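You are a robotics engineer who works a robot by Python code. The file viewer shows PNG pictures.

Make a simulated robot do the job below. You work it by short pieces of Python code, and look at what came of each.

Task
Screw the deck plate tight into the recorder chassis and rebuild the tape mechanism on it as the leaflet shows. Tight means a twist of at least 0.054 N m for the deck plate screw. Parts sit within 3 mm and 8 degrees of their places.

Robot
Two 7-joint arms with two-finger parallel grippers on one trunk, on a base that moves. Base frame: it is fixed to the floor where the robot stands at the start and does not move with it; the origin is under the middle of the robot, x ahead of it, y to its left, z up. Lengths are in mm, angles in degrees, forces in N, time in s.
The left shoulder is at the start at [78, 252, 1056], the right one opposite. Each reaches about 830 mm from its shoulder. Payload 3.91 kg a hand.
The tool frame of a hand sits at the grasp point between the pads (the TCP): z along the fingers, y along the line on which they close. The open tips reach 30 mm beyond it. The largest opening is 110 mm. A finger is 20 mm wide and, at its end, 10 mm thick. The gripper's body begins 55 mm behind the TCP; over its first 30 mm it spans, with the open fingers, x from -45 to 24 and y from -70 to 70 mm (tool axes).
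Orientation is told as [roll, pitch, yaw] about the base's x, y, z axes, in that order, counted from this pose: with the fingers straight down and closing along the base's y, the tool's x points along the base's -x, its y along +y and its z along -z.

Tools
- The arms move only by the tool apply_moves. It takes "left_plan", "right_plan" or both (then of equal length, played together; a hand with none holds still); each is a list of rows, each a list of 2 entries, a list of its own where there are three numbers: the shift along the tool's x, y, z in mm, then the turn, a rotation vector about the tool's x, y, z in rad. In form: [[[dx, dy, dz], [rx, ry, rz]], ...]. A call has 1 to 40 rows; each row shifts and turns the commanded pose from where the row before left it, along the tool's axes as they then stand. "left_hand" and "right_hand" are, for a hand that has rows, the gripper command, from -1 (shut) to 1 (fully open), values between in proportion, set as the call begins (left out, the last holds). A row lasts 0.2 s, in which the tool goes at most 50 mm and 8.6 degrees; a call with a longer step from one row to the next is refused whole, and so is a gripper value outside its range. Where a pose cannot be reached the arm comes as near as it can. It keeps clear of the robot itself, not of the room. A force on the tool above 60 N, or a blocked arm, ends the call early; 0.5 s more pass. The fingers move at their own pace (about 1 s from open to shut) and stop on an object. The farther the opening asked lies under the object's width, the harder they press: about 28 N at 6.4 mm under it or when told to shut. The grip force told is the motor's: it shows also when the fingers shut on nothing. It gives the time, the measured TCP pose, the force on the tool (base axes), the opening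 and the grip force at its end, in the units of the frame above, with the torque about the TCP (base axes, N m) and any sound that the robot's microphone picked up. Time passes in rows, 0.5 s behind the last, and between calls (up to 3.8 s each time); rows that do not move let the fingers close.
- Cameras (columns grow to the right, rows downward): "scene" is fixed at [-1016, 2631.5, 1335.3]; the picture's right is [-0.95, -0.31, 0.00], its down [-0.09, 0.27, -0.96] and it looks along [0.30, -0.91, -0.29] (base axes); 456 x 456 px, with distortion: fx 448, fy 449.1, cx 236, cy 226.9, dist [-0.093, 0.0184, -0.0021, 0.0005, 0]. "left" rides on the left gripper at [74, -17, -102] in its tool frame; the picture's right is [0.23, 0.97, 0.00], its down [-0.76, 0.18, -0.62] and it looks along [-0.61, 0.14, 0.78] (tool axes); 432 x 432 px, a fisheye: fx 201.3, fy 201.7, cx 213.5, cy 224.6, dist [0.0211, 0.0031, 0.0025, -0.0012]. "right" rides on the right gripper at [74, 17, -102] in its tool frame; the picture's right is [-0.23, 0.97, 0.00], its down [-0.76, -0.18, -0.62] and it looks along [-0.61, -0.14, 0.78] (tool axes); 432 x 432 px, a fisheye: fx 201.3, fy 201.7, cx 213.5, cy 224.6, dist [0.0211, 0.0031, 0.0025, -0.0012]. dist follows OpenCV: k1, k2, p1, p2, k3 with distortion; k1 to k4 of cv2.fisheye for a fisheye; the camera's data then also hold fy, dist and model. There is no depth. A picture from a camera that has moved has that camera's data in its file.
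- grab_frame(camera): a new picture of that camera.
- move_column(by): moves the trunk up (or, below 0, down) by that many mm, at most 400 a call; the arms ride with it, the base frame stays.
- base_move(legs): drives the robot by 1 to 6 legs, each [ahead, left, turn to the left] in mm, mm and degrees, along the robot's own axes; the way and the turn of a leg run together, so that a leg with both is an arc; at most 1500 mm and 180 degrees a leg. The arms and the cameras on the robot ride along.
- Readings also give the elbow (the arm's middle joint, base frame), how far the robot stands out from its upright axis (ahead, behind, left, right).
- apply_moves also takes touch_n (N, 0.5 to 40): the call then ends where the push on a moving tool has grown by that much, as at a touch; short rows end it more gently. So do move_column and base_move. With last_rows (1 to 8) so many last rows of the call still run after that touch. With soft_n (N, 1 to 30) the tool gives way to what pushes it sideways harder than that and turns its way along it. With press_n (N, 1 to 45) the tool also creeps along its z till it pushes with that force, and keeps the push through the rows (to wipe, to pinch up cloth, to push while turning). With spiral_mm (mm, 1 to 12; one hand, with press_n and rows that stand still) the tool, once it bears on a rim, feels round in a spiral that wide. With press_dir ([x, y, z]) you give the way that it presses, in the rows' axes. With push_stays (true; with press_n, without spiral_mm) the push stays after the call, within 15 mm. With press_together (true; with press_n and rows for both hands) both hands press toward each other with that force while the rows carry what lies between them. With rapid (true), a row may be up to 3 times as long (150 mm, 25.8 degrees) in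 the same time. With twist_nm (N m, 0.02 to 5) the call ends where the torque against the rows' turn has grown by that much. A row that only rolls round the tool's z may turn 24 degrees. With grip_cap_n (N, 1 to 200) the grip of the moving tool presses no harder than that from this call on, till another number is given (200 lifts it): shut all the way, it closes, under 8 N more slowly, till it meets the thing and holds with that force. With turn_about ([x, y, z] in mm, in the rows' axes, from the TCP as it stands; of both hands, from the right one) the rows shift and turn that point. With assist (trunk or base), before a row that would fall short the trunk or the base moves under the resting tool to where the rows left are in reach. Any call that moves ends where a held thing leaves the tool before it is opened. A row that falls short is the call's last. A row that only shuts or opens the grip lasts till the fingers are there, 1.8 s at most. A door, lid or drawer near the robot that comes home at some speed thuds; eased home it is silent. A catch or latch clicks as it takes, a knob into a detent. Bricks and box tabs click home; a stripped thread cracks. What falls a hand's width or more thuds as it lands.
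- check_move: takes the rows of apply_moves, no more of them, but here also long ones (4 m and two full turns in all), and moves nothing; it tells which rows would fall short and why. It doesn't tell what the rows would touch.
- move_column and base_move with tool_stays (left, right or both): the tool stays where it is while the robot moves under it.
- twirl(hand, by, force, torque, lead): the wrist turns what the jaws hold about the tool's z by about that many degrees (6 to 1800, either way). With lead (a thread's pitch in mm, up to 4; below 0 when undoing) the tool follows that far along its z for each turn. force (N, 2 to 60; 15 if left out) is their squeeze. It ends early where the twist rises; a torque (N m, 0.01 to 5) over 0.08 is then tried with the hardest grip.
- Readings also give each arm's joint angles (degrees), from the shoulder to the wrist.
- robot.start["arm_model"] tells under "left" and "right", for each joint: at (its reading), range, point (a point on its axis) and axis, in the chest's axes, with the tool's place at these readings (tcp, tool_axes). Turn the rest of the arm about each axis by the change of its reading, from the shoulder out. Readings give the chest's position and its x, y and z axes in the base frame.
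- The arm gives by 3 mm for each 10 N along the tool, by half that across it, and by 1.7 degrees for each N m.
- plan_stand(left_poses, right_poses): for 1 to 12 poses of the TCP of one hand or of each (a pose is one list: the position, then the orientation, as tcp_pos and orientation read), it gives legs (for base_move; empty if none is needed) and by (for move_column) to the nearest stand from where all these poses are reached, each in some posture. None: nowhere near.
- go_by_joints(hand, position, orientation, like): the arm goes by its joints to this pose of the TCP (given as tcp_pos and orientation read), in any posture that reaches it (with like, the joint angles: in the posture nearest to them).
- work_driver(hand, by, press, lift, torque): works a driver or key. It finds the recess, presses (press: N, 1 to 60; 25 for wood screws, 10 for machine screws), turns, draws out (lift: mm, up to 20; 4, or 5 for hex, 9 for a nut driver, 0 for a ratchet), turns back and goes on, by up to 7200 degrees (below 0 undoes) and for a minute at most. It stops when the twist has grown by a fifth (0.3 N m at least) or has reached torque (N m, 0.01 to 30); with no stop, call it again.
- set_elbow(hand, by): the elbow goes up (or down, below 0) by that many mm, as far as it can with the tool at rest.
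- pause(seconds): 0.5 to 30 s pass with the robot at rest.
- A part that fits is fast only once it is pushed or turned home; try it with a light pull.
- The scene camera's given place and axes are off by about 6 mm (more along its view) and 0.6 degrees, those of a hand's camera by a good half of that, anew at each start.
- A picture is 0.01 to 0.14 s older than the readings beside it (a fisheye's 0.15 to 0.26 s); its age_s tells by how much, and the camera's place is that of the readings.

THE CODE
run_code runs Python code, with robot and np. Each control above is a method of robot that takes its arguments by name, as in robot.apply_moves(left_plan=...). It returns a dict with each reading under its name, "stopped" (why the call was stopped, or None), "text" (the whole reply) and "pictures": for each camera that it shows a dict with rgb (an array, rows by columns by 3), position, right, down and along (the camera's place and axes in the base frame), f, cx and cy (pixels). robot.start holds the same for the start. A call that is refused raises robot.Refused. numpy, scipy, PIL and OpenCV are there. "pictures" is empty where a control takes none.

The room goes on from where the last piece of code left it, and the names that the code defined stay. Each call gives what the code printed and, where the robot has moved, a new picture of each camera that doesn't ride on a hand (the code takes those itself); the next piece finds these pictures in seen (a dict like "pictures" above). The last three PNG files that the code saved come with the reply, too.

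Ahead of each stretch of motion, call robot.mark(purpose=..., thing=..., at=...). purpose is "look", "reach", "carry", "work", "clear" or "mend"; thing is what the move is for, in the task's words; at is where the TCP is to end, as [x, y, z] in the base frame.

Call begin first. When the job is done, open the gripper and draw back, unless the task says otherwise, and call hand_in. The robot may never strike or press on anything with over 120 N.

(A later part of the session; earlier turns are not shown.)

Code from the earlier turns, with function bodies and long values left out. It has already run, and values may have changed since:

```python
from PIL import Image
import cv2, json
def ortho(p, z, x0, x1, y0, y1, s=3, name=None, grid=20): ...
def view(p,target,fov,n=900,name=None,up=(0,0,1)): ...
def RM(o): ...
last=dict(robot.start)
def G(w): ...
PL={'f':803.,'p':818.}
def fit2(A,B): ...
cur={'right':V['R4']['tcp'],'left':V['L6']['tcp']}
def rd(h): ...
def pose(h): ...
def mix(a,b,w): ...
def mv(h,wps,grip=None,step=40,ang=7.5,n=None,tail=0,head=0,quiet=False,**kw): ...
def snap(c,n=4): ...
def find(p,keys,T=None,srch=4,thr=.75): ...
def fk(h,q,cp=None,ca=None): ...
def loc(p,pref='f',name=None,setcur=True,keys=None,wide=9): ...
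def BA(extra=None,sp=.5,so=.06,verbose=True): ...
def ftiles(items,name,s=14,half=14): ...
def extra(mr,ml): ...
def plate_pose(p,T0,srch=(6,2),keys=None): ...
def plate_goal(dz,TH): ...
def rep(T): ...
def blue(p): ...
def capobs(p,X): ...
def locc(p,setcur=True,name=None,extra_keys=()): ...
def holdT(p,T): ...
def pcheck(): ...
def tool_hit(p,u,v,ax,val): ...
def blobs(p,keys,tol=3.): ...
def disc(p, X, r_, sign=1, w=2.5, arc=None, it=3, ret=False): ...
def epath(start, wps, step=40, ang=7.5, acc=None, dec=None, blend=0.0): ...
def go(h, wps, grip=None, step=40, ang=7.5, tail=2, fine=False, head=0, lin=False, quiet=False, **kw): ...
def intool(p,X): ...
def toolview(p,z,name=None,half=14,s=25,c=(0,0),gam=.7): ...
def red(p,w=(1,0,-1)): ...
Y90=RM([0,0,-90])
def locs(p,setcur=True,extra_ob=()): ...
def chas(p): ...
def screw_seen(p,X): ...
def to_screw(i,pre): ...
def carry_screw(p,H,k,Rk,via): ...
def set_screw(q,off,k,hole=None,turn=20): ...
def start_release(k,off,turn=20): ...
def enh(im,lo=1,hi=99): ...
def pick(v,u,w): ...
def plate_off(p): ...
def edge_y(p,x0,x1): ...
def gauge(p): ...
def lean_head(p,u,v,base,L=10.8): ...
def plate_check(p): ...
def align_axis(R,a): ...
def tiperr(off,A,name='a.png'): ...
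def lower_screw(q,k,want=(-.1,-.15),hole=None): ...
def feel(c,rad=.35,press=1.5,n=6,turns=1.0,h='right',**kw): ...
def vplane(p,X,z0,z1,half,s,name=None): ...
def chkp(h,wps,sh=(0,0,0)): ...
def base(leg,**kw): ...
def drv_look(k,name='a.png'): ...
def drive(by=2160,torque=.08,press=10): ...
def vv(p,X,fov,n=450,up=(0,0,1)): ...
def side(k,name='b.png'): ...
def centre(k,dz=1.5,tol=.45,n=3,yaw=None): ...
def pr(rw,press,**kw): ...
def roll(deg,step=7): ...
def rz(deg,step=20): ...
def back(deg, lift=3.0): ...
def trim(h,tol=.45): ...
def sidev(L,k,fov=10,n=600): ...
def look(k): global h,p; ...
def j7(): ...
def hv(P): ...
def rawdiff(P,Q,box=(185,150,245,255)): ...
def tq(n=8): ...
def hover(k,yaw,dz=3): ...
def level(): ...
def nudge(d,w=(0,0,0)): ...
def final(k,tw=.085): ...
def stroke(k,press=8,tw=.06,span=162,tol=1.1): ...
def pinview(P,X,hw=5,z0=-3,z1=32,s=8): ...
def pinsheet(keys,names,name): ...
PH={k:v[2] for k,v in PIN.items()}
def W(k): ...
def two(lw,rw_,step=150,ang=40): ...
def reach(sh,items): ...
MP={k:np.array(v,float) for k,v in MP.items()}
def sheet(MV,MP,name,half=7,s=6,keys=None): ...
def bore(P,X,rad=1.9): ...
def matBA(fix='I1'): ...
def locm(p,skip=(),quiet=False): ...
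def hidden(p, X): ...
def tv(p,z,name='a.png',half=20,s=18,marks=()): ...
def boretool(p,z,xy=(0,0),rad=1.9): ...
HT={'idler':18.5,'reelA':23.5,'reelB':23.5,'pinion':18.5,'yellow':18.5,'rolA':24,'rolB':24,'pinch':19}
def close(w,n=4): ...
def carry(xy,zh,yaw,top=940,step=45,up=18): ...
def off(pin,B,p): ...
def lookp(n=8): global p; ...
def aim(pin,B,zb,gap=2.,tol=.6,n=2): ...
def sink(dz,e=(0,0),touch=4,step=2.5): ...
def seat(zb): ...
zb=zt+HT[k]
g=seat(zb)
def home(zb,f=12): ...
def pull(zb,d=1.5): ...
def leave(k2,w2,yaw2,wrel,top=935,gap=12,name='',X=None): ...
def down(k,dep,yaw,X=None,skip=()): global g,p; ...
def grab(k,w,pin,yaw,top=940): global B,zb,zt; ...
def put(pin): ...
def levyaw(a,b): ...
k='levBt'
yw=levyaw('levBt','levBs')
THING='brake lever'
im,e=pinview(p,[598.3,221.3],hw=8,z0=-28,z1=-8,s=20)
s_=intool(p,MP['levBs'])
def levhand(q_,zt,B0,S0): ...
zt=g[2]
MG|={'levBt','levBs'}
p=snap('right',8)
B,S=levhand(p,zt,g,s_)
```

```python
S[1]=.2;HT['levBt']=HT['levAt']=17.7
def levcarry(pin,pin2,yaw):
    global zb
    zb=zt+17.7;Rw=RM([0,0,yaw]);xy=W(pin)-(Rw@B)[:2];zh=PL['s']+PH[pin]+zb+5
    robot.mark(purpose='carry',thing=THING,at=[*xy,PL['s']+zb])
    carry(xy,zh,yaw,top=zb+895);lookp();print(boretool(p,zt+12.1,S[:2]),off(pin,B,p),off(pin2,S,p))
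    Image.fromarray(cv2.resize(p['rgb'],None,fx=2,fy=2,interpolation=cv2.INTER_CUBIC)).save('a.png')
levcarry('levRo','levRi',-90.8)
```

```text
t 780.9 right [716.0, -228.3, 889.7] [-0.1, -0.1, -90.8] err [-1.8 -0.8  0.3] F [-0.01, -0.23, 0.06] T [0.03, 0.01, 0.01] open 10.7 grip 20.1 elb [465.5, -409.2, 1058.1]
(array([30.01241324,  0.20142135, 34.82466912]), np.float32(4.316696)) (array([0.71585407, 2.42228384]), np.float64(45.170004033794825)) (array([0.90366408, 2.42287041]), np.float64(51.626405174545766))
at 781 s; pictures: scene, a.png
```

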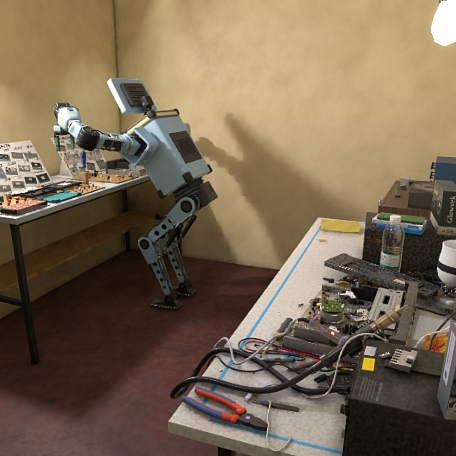

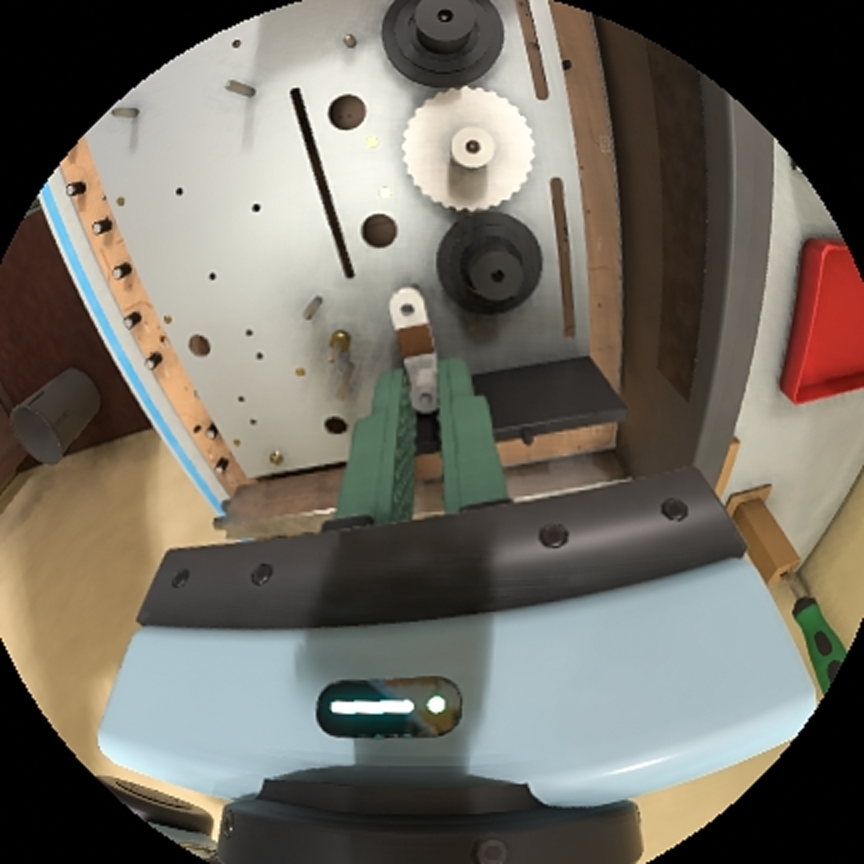

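```python
gg=put('levRo');print(off('levRi',S,p))
Image.fromarray(cv2.resize(p['rgb'],None,fx=2,fy=2,interpolation=cv2.INTER_CUBIC)).save('a.png');tv(p,zt+12.1,'b.png',half=40,s=10)
```

```text
off [0.72 2.42] gap 4.7 n 14
  off [ 0.33 -0.23] gap 2.5 n 12
t 784.0 stopped: None
  right [717.0, -226.7, 868.9] [0.0, -0.2, -90.8] F [1.6, 0.1, 1.5] T [0.01, -0.04, 0.0] open 10.7 grip 20.2
  bottom above plate -1.51 F [1.79, 0.33, 0.98]
(array([-0.53860285,  0.31400819]), np.float64(24.913485741539013))
(array([-0.34640346,  0.42334532]), np.float64(31.345142014747744))
at 785 s; pictures: scene, a.png, b.png
```

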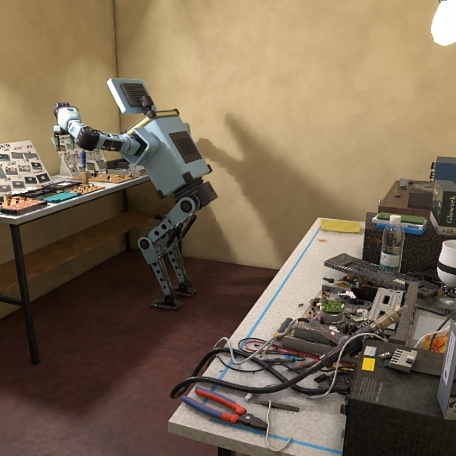

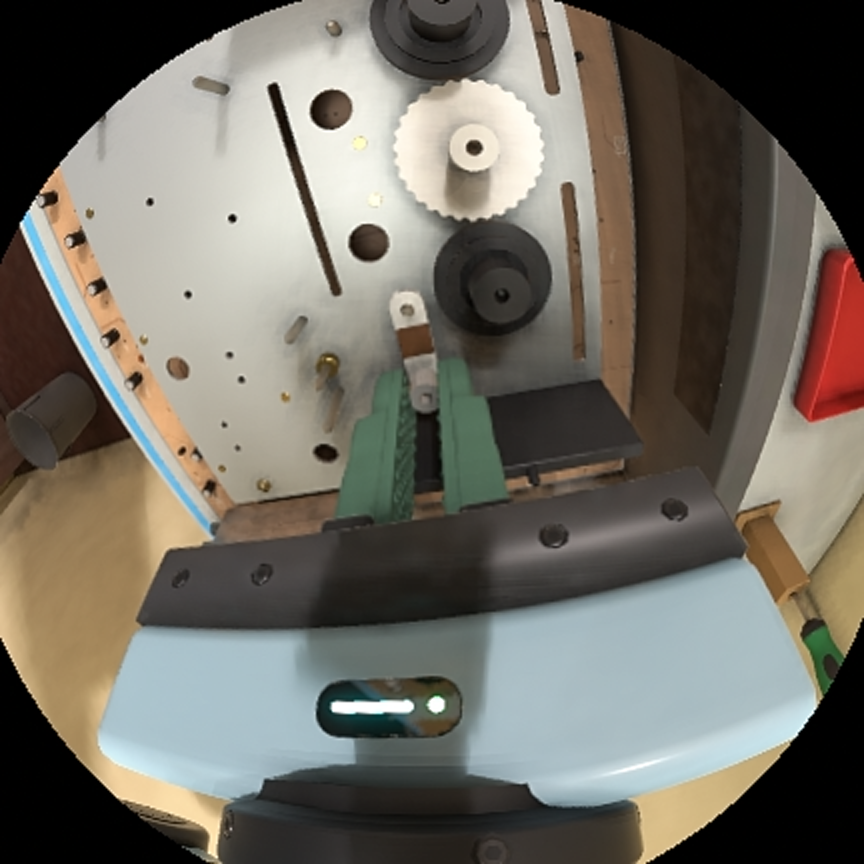

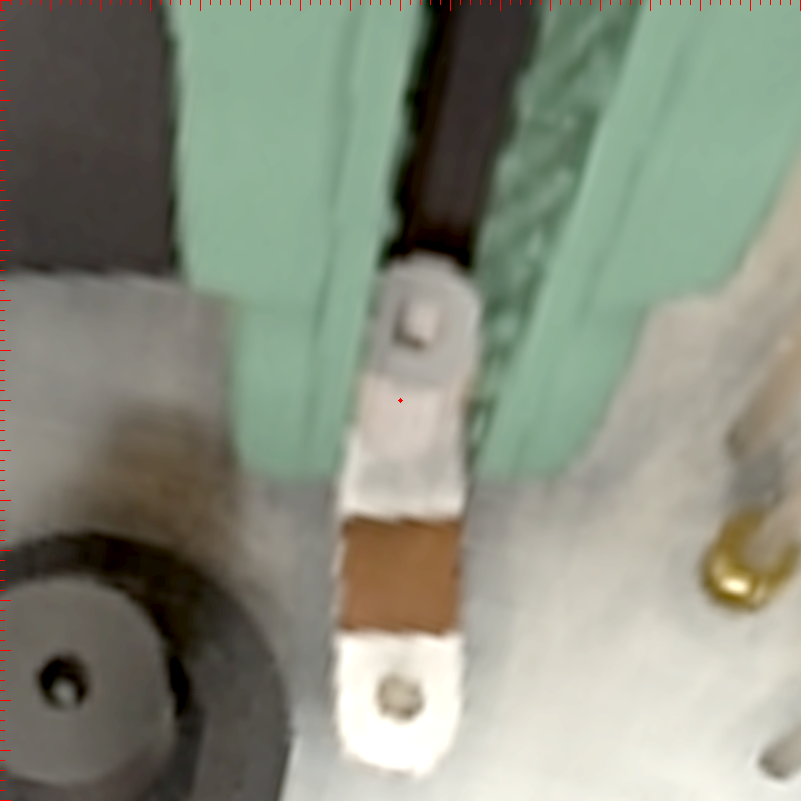

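```python
robot.mark(purpose='work',thing=THING,at=list(cur['right'][0]))
home(zb,12);print(boretool(p,zt+12.1,S[:2]))
fz=pull(zb,6.0)
```

```text
t 785.7 stopped: None
  right [716.9, -226.7, 868.9] [0.1, -0.3, -90.7] F [3.1, 0.1, 11.7] T [0.0, -0.02, -0.01] open 10.7 grip 20.0
  mean [1.74, -0.37, 10.12] j7 -48.1
  bottom above plate -1.62 F [1.65, -0.11, 10.71]
(array([29.49719447,  0.09192072, 34.82445423]), np.float32(4.7694845))
  pull F [0.97, 0.01, 0.36]
  bottom above plate -1.55
at 787 s; pictures: scene
```

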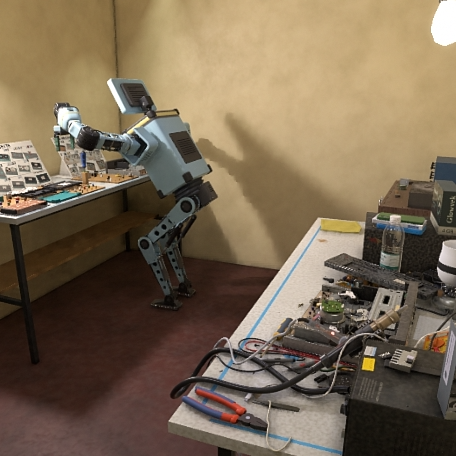

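```python
k='levAt';yw=levyaw('levAt','levAs');print(yw)
chkp('right',[((718,-227,935),Y90),((660,160,935),[0,0,-165]),((636,264,866),[0,0,yw]),((636,264,845),[0,0,yw]),((650,180,935),[0,0,-215]),((722,-67,935),[0,0,-271]),((722,-67,868),[0,0,-271])])
leave(k,22,yw,19,name='brake lever')
down(k,10,yw)
s_=intool(p,MP['levAs']);print(s_.round(2),boretool(p,s_[2],s_[:2]),j7())
tv(p,g[2],half=36,s=11,marks=[(g[0],g[1],1.9)])
```

```text
176.9750907102315
(0, 0, 0) 10 every row is in reach
t 793.2 right [636.9, 263.1, 870.1] [-0.3, -0.1, 176.7] err [ 0.9 -1.2  3.7] F [-0.01, -0.17, -0.08] T [0.0, 0.0, 0.01] open 22.0 grip 0.1 elb [679.4, -41.3, 1065.9]
locm ['pinion', 'rolB', 'levAt', 'levAs'] d [0.5  0.75 0.14] tcp [637.54 264.01 868.9 ] [-2.2000e-01 -4.0000e-02  1.7676e+02]
  hover [-1.480e+00 -1.000e-02  4.493e+01]
locm ['pinion', 'rolB', 'levAs'] d [0.89 0.43 0.04] tcp [636.93 264.6  844.44] [-2.5000e-01 -1.0000e-01  1.7678e+02]
  at grip [-0.84  0.47 20.46] (array([-3.37982001,  0.63175323, 20.46393652]), np.float32(4.2634373)) F [0.14, 0.29, -0.46]
[29.03  0.42 32.06] (array([29.00420856,  0.3942093 , 32.05794906]), np.float32(4.370622)) 106.9
at 795 s; pictures: scene, a.png
```

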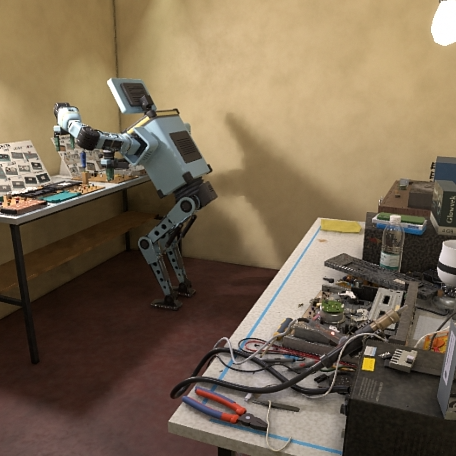

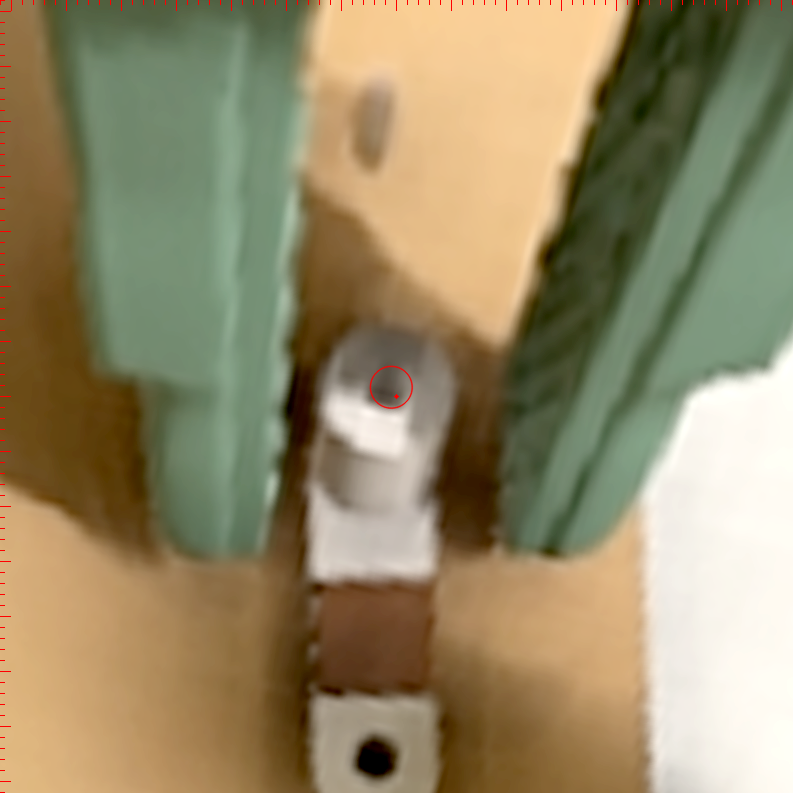

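```python
zt=g[2];close(12.5);MG|={'levAt','levAs'}
p=snap('right',8);tv(p,zt+12.1,'b.png',half=40,s=10)
B,S=levhand(p,zt,g,s_);B=np.array([g[0],0,zt])
ang=np.degrees(np.arctan2(*(S-B)[1::-1]));print(ang)
if abs(ang)<6:levcarry('levLo','levLi',-271.2+ang);print(j7())
```

```text
closed 11.0 19.7 [0.1, -0.18, 0.22]
  boss (array([ 2.76872089,  2.50119143, 20.46393064]), np.float32(4.004359)) short (array([29.24304294,  0.42264689, 32.56390925]), np.float32(4.250714))
  len 30.08 ang 0.80
0.8049947074397297
t 800.2 right [722.9, -68.5, 890.8] [-0.2, 0.5, 89.8] err [3.1 0.3 4.9] F [0.22, -0.12, -0.55] T [0.0, -0.03, 0.02] open 11.0 grip 19.4 elb [577.0, -337.7, 1074.1]
(array([29.29903256,  0.43456437, 32.56390887]), np.float32(4.0994506)) (array([0.0033993 , 0.99793843]), np.float64(45.70803324411641)) (array([-0.14316776,  1.16436152]), np.float64(52.48217224811294))
157.7
at 800 s; pictures: scene, b.png, a.png
```

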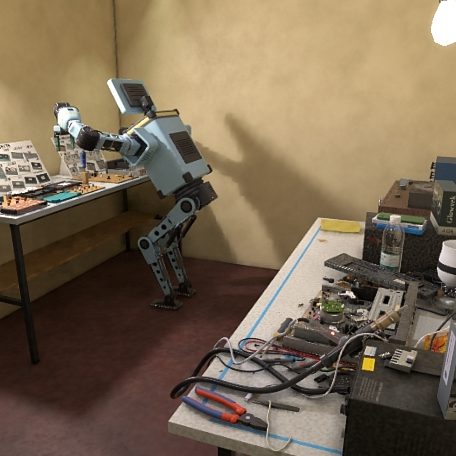

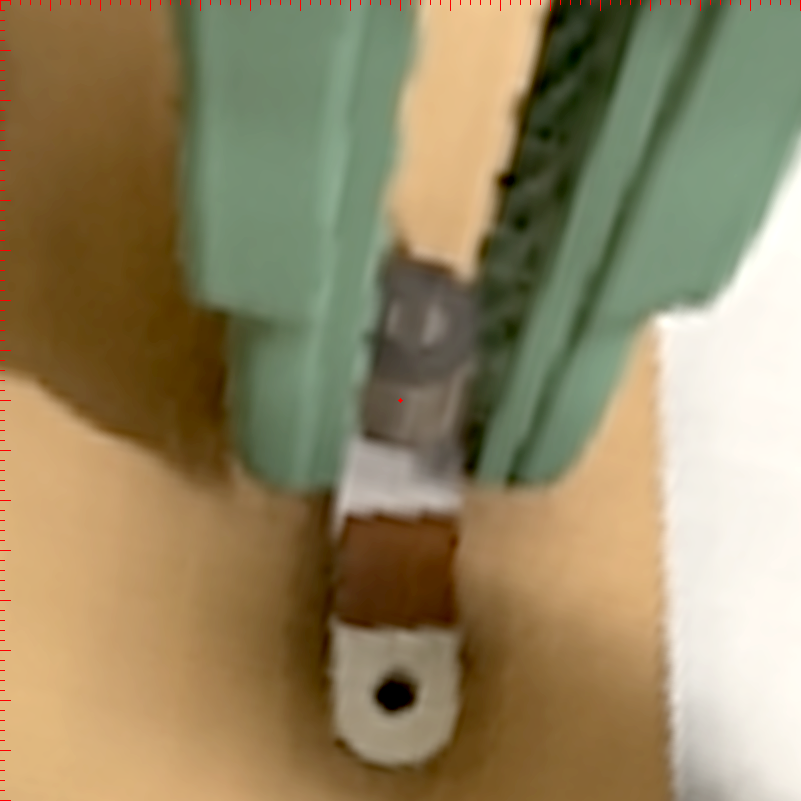

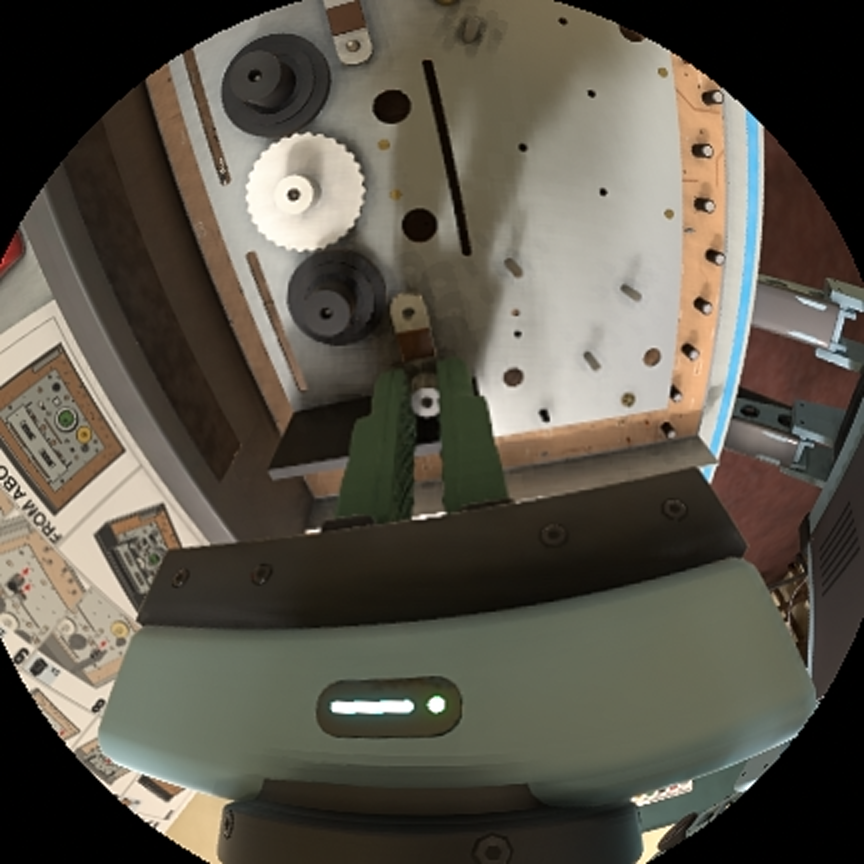

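```python
zb=zt+16.6
gg=put('levLo');print(off('levLi',S,p))
Image.fromarray(cv2.resize(p['rgb'],None,fx=2,fy=2,interpolation=cv2.INTER_CUBIC)).save('a.png');tv(p,zt+12.1,'b.png',half=40,s=10)
```

```text
off [0. 1.] gap 8.6 n 11
  off [-0.11  0.82] gap 3.1 n 11
  off [ 0.47 -0.41] gap 2.1 n 11
t 804.3 stopped: stopped in row 9 (right hand): the force on the tool changed by as much as was asked; the commanded pose now lies on the row's line, as far along as the tool got
  right [721.0, -67.8, 868.9] [-0.2, 0.5, 89.8] F [1.2, 0.0, 1.1] T [0.04, -0.03, 0.01] open 11.0 grip 19.5
  bottom above plate 0.64 F [-0.17, -0.29, 0.59]
(array([-0.11584603, -0.3297287 ]), np.float64(23.693749913248343))
(array([-0.26583842, -0.13673861]), np.float64(30.480649556552677))
at 805 s; pictures: scene, a.png, b.png
```

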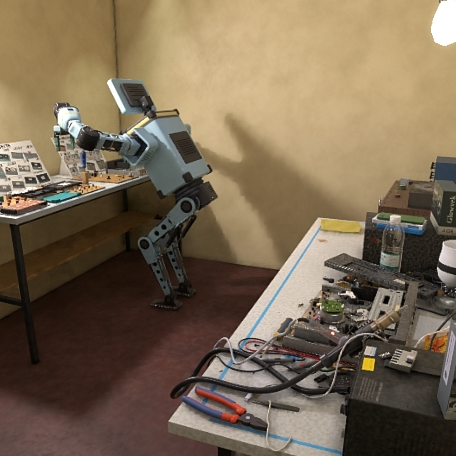

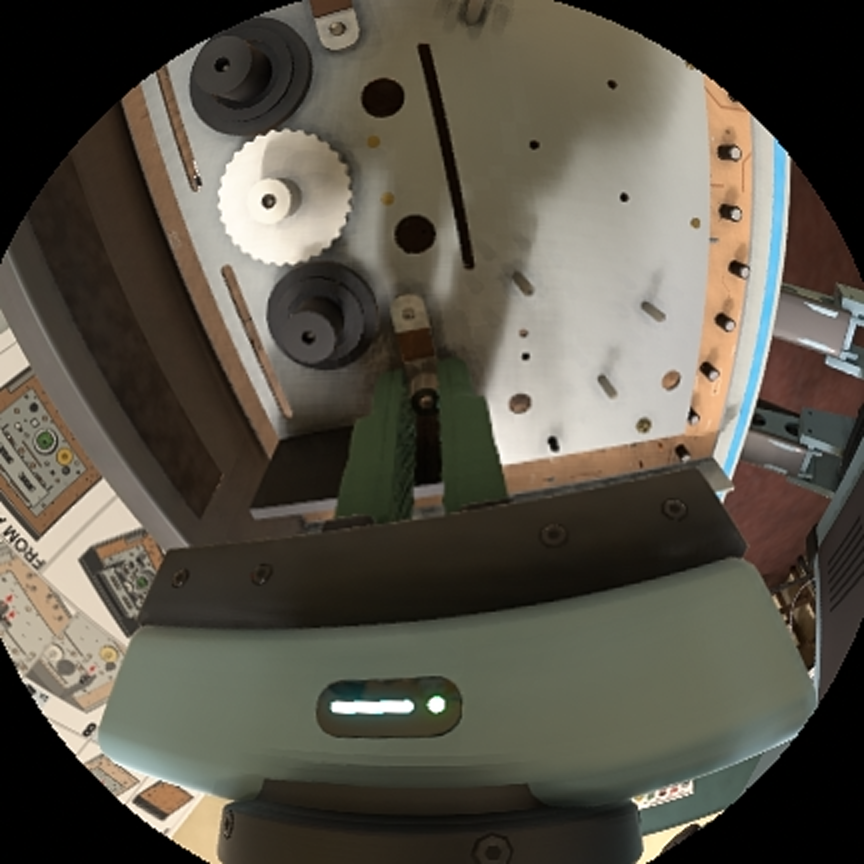

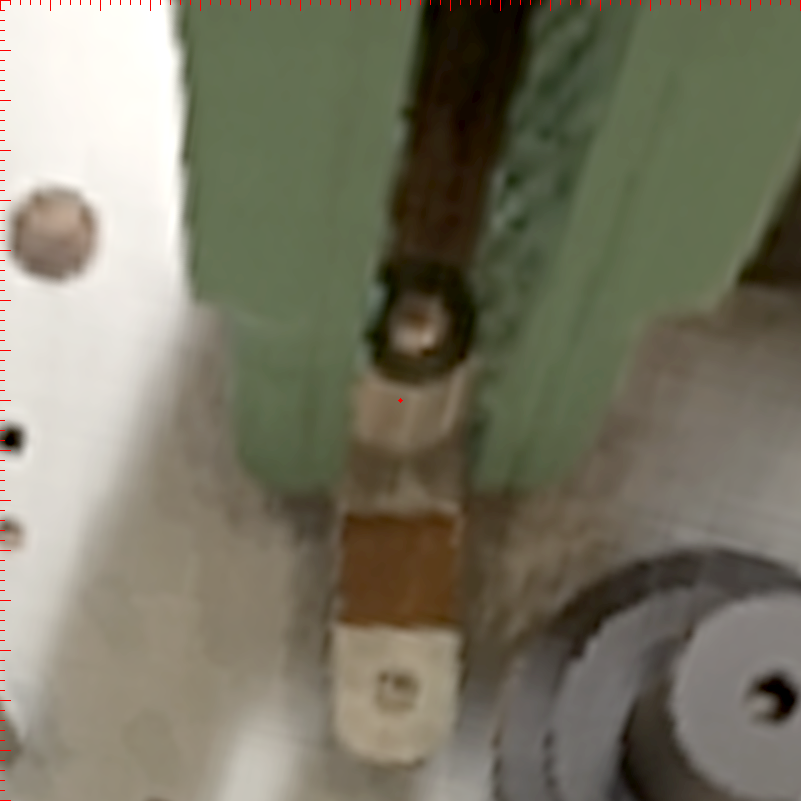

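```python
k='pinion'
leave(k,24,-175,19,name='pinion');THING='pinion'
down(k,10,-175);I4=p
```

```text
t 811.0 right [689.8, 208.0, 866.4] [0.0, 0.3, -174.9] err [-0.3 -1.6 -1.1] F [-0.02, -0.19, 0.24] T [0.03, 0.0, 0.0] open 24.0 grip 0.1 elb [686.7, -100.6, 1055.0]
locm ['pinion', 'yellow'] d [0.27 0.6  0.02] tcp [690.22 208.31 866.1 ] [-3.0000e-02  3.3000e-01 -1.7492e+02]
  hover [-0.21 -1.31 41.05]
locm ['pinion', 'yellow'] d [ 0.19 -0.09  0.03] tcp [690.21 210.06 845.53] [ 1.1000e-01 -1.0000e-01 -1.7497e+02]
  at grip [-0.09  0.38 20.47] (array([-0.16920642,  0.37761567, 20.47472985]), np.float32(4.789134)) F [-0.35, -0.12, -0.23]
at 813 s; pictures: scene, a.png
```

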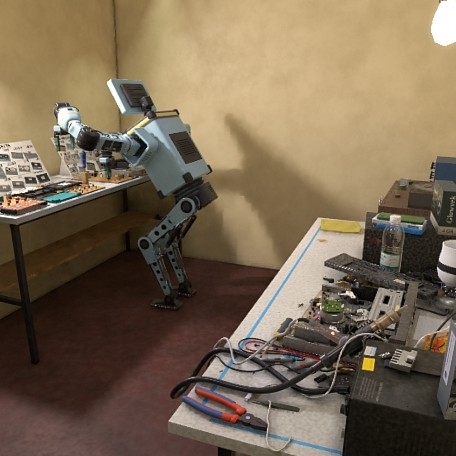

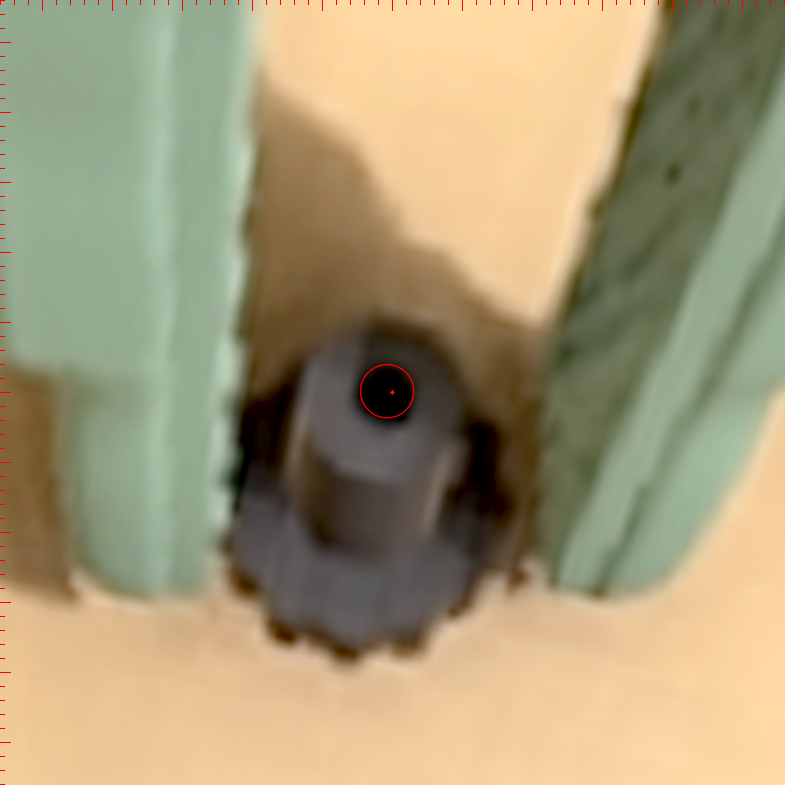

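```python
pin='pinion';grab(k,11.5,pin,-160,top=915);gg=put(pin)
Image.fromarray(cv2.resize(p['rgb'],None,fx=2,fy=2,interpolation=cv2.INTER_CUBIC)).save('b.png')
```

```text
closed 10.2 17.9 [-0.09, 0.14, 0.35]
  bore after closing None
t 816.6 right [649.2, -54.1, 890.5] [-0.1, 0.0, -160.1] err [-1.5 -0.4  0. ] F [-0.31, -0.18, 0.29] T [0.0, 0.0, 0.02] open 10.2 grip 18.7 elb [562.8, -351.8, 1052.8]
  bore now None B [-0.09  0.   20.47]
  off [ 2.09 -0.17] gap 4.8 n 26
  off [0.09 0.05] gap 2.6 n 23
t 819.6 stopped: stopped in row 7 (right hand): the force on the tool changed by as much as was asked; the commanded pose now lies on the row's line, as far along as the tool got
  right [650.6, -52.5, 875.2] [-0.1, -0.5, -160.1] F [-3.4, -0.9, 0.0] T [-0.05, 0.12, -0.01] open 10.2 grip 18.7
  bottom above plate 5.61 F [-2.71, -1.35, 0.76]
(array([-0.10636079, -0.06182584]), np.float64(29.692034034615727))
at 820 s; pictures: scene, a.png, b.png
```

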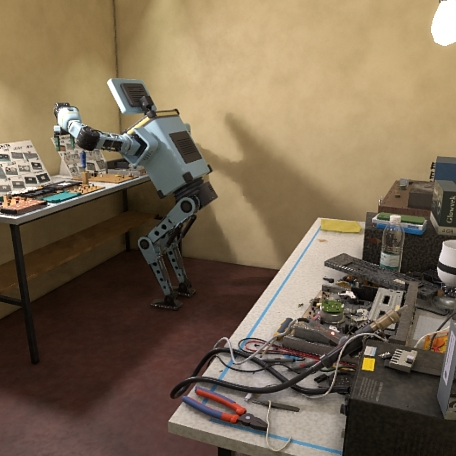

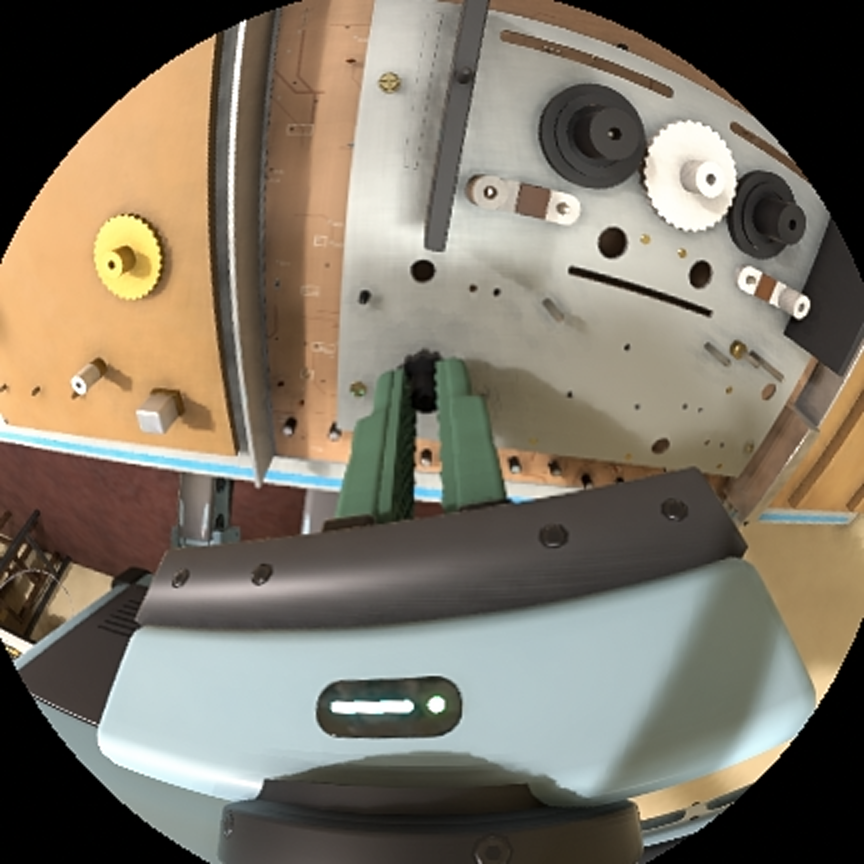

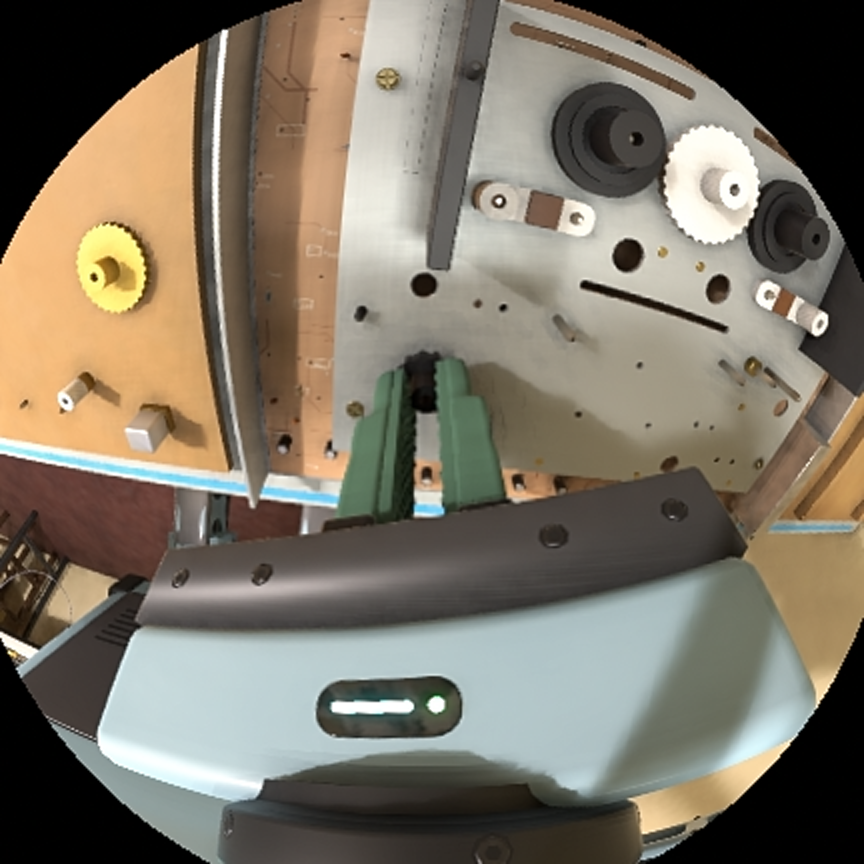

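```python
def relief():
    F=np.array(last['right_mean force']);f=cur['right'][1].T@F;e=f[:2]*.22;return e*2 if np.linalg.norm(e)>.25 else e*0
sink(gg+1.5,relief(),touch=6,step=2);gg=seat(zb)
```

```text
t 821.2 stopped: None
  right [650.4, -54.3, 869.9] [0.1, -0.3, -160.0] F [0.1, 0.8, 4.5] T [-0.05, 0.02, -0.01] open 10.2 grip 17.8
  bottom above plate -0.57 F [-0.36, -0.07, 4.72]
at 822 s; pictures: scene
```

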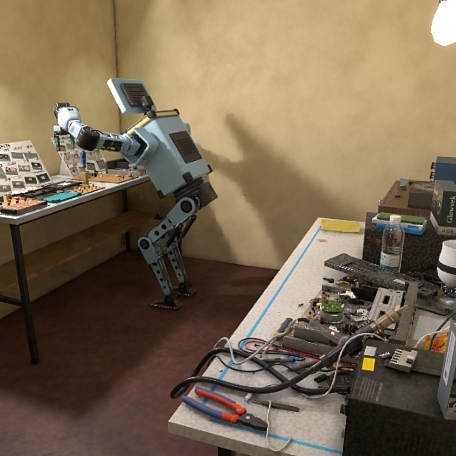

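```python
k='yellow'
leave(k,26,-150,20,top=915,name='yellow gear');THING='yellow gear'
down(k,10,-150);I5=p
v=view(p,[596,96,818],20,900);Image.fromarray(enh(v['rgb'])).save('b.png')
```

```text
t 826.4 right [688.9, 104.3, 866.7] [0.0, 0.1, -150.2] err [ 1.9 -0.1 -1. ] F [0.18, 0.38, -0.25] T [0.0, -0.01, -0.03] open 25.5 grip 0.1 elb [666.4, -204.6, 1041.7]
locm ['yellow', 'rolA'] d [-0.13  1.16  0.85] tcp [688.37 105.31 867.48] [-2.0000e-02  1.5000e-01 -1.5014e+02]
  hover [-1.77  0.12 42.18]
locm ['yellow'] d [-0.89  0.76  0.17] tcp [686.06 103.46 844.62] [-4.0000e-02  1.0000e-01 -1.5021e+02]
  at grip [ 1.23 -0.34 19.32] (array([ 1.2592688 , -0.29246526, 19.32203462]), np.float32(3.9779177)) F [0.08, 0.93, 0.27]
at 828 s; pictures: scene, a.png, b.png
```

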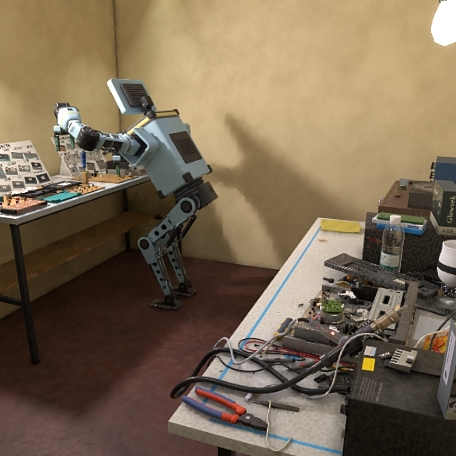

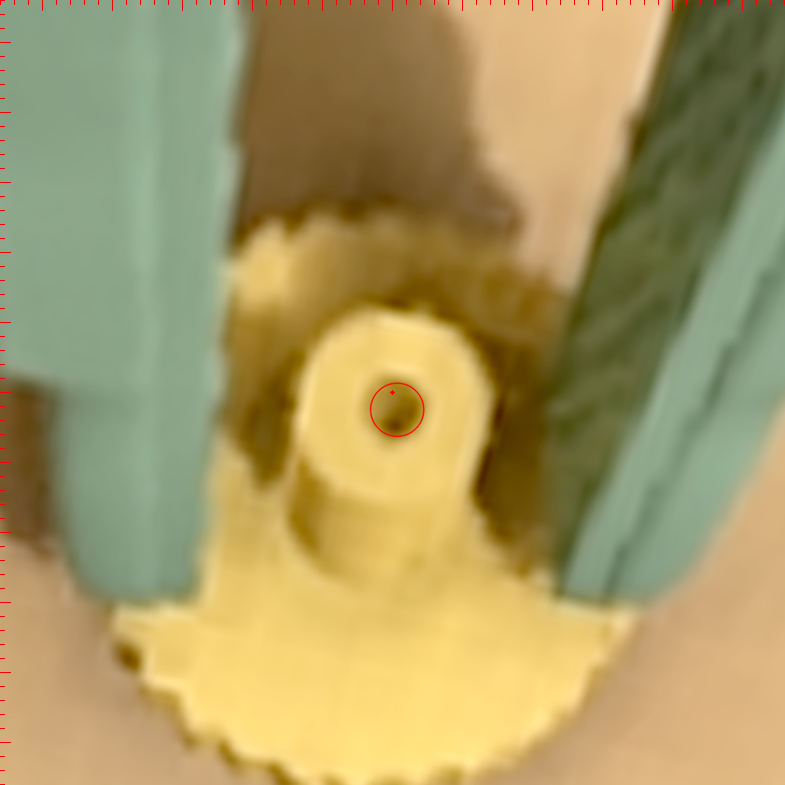

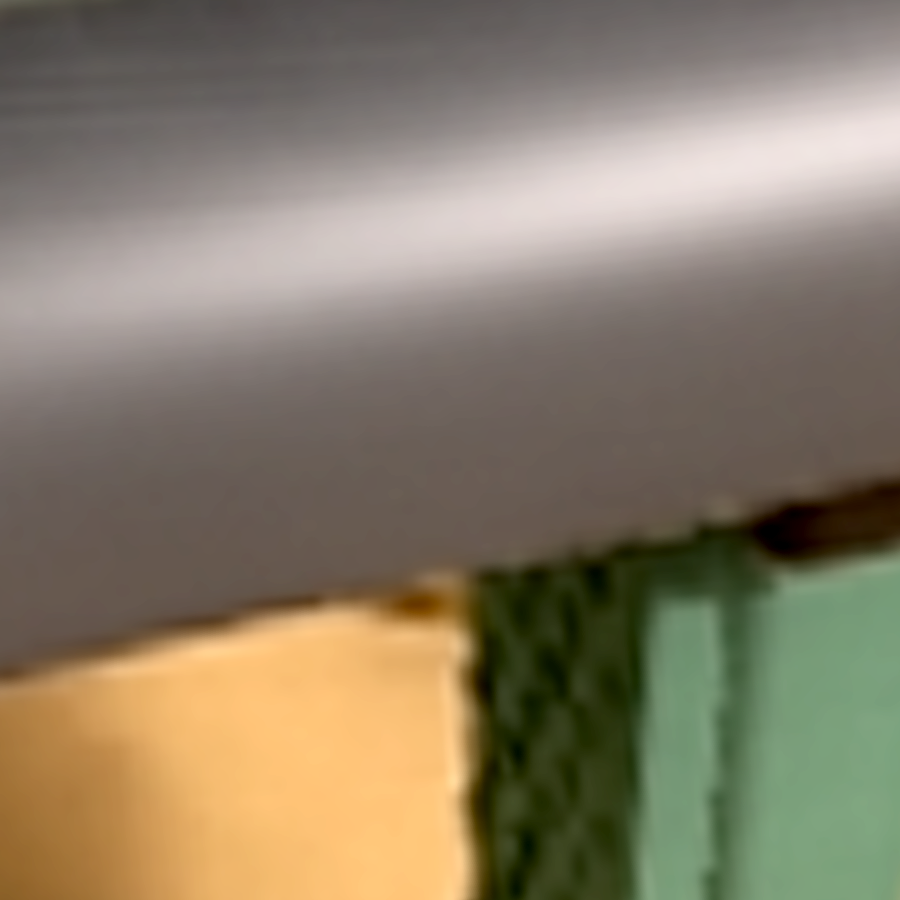

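```python
g[0]=.95
def put(pin,touch=5):
    e,gap=aim(pin,B,zb)
    sink(gap+PH[pin]+1.2,e,touch=touch);gg=seat(zb);print(off(pin,B,p))
    if 1.2<gg<PH[pin]-4 and np.linalg.norm(last['right_mean force'][:2])>1.5:
        sink(gg+1.2,relief(),touch=6,step=2);gg=seat(zb)
    return gg
pin='yellow';grab(k,14,pin,-150,top=915);gg=put(pin)
Image.fromarray(cv2.resize(p['rgb'],None,fx=2,fy=2,interpolation=cv2.INTER_CUBIC)).save('b.png');P6=p
```

```text
closed 12.1 27.6 [0.02, 0.3, -0.08]
  bore after closing (array([-0.22214539, -4.18635971, 19.32189083]), np.float32(2.438788))
t 831.8 right [632.0, -84.0, 888.8] [-0.1, 0.0, -149.8] err [ 1.2  0.3 -0.6] F [0.26, 0.08, 0.0] T [-0.01, 0.02, -0.01] open 12.1 grip 27.5 elb [530.0, -377.2, 1051.9]
  bore now (array([ 0.36854286, -0.56195334, 19.32190391]), np.float32(5.009728)) B [ 0.95  0.   19.32]
  off [-0.83 -0.89] gap 4.9 n 25
  off [-0.93 -0.91] gap 2.9 n 24
  off [-0.02  0.36] gap 1.8 n 25
t 835.4 stopped: None
  right [629.6, -83.5, 869.5] [-0.1, 0.2, -149.8] F [2.8, 0.7, 1.3] T [0.01, -0.12, 0.01] open 12.1 grip 27.8
  bottom above plate 0.13 F [2.83, 0.52, 0.85]
(array([-0.16297294,  0.2465657 ]), np.float64(23.253548592253004))
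at 836 s; pictures: scene, a.png, b.png
```

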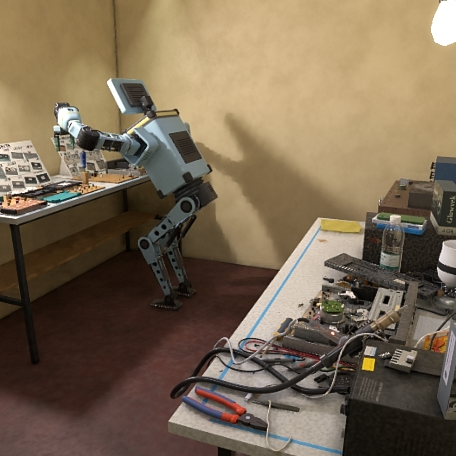

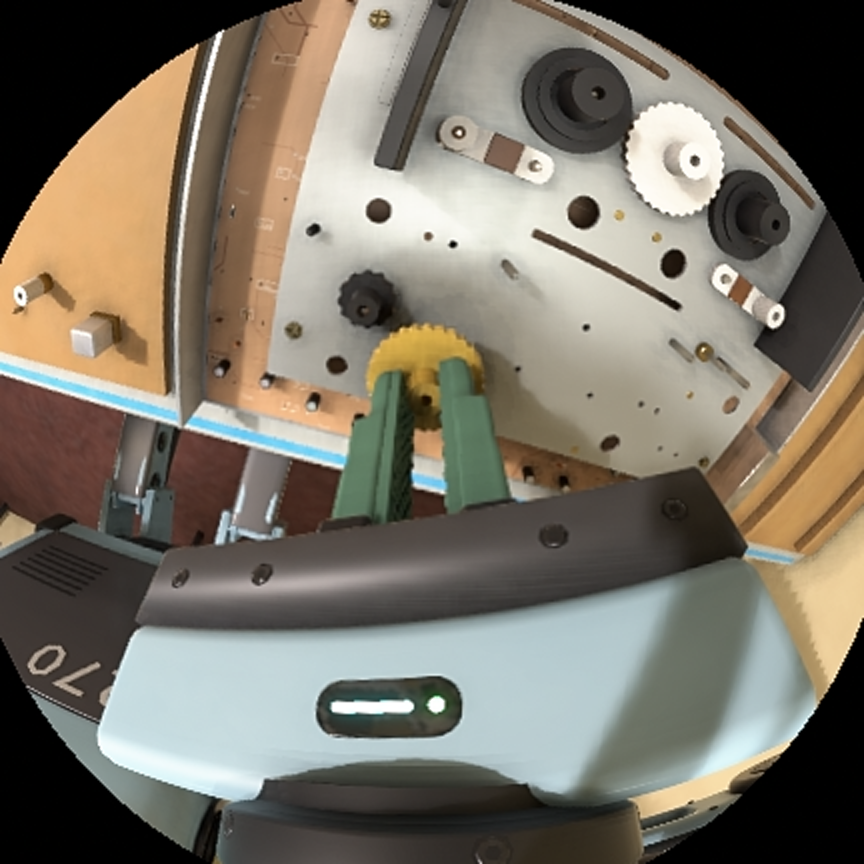

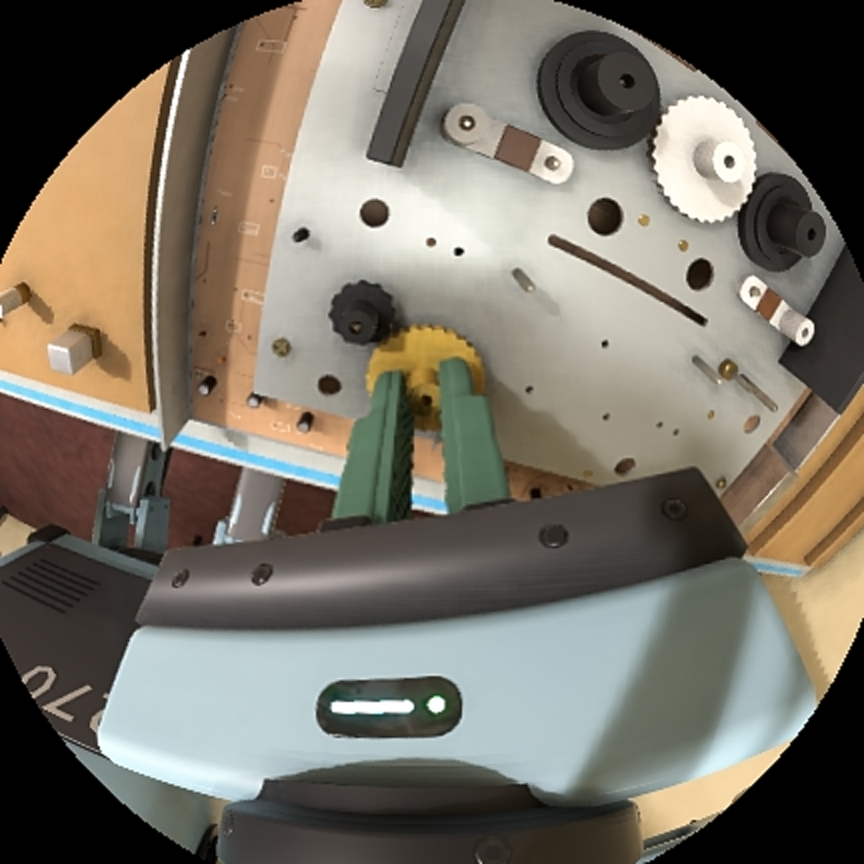

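```python
k='rolB'
leave(k,24,-110,22,top=915,name='guide roller');THING='guide roller'
down(k,13,-110);I6=p
```

```text
t 840.7 right [618.4, 147.5, 871.4] [-0.2, -0.1, -110.2] err [-1.7  0.  -2.1] F [0.21, 0.21, -0.27] T [0.0, -0.01, 0.01] open 24.0 grip 0.1 elb [677.6, -156.0, 1040.6]
locm ['rolB'] d [ 1.3   0.04 -0.15] tcp [620.62 146.92 870.72] [-1.6000e-01 -5.0000e-02 -1.1018e+02]
  hover [ 0.39 -0.52 39.66]
locm ['rolB'] d [ 0.54 -0.18 -0.04] tcp [621.35 147.69 849.82] [-1.5000e-01 -5.0000e-02 -1.0964e+02]
  at grip [-0.59 -1.01 18.76] (array([-0.5946559 , -1.04241287, 18.76355956]), np.float32(4.2326446)) F [-0.05, -0.14, -0.09]
at 842 s; pictures: scene, a.png
```

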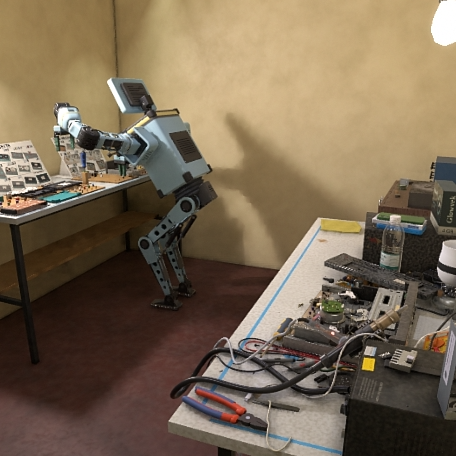

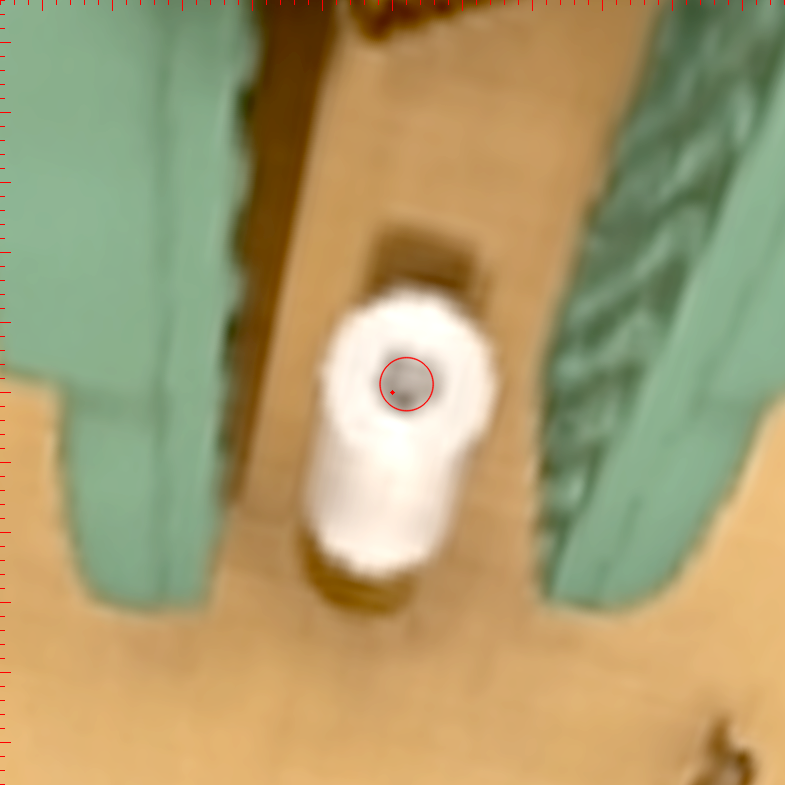

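```python
HT['rolA']=HT['rolB']=24.0
pin='rolR';grab(k,12,pin,-91,top=915);gg=put(pin)
Image.fromarray(cv2.resize(p['rgb'],None,fx=2,fy=2,interpolation=cv2.INTER_CUBIC)).save('b.png');P7=p
```

```text
closed 10.3 18.0 [0.22, 0.26, 0.34]
  bore after closing (array([-0.61539132,  0.48908239, 18.7634913 ]), np.float32(3.846505))
t 847.0 right [676.8, -190.5, 900.9] [0.2, -0.1, -91.0] err [0.  0.4 1.4] F [0.33, -0.07, -0.24] T [0.04, 0.04, -0.02] open 10.3 grip 17.2 elb [462.9, -409.8, 1046.2]
  bore now (array([-1.85697111,  2.78112896, 18.76346033]), np.float32(4.264619)) B [-0.62  0.49 18.76]
  off [0.7  0.43] gap 5.9 n 20
  off [0.36 0.95] gap 3.6 n 19
  off [-0.08 -0.1 ] gap 2.7 n 19
t 850.2 stopped: stopped in row 4 (right hand): the force on the tool changed by as much as was asked; the commanded pose now lies on the row's line, as far along as the tool got
  right [678.2, -190.3, 895.2] [0.2, -0.1, -91.0] F [0.6, 0.1, -1.4] T [0.0, -0.02, 0.0] open 10.3 grip 17.6
  bottom above plate 20.13 F [-0.42, -0.31, -0.07]
(array([-0.18583042,  0.07415764]), np.float64(42.394921340229075))
at 851 s; pictures: scene, a.png, b.png
```

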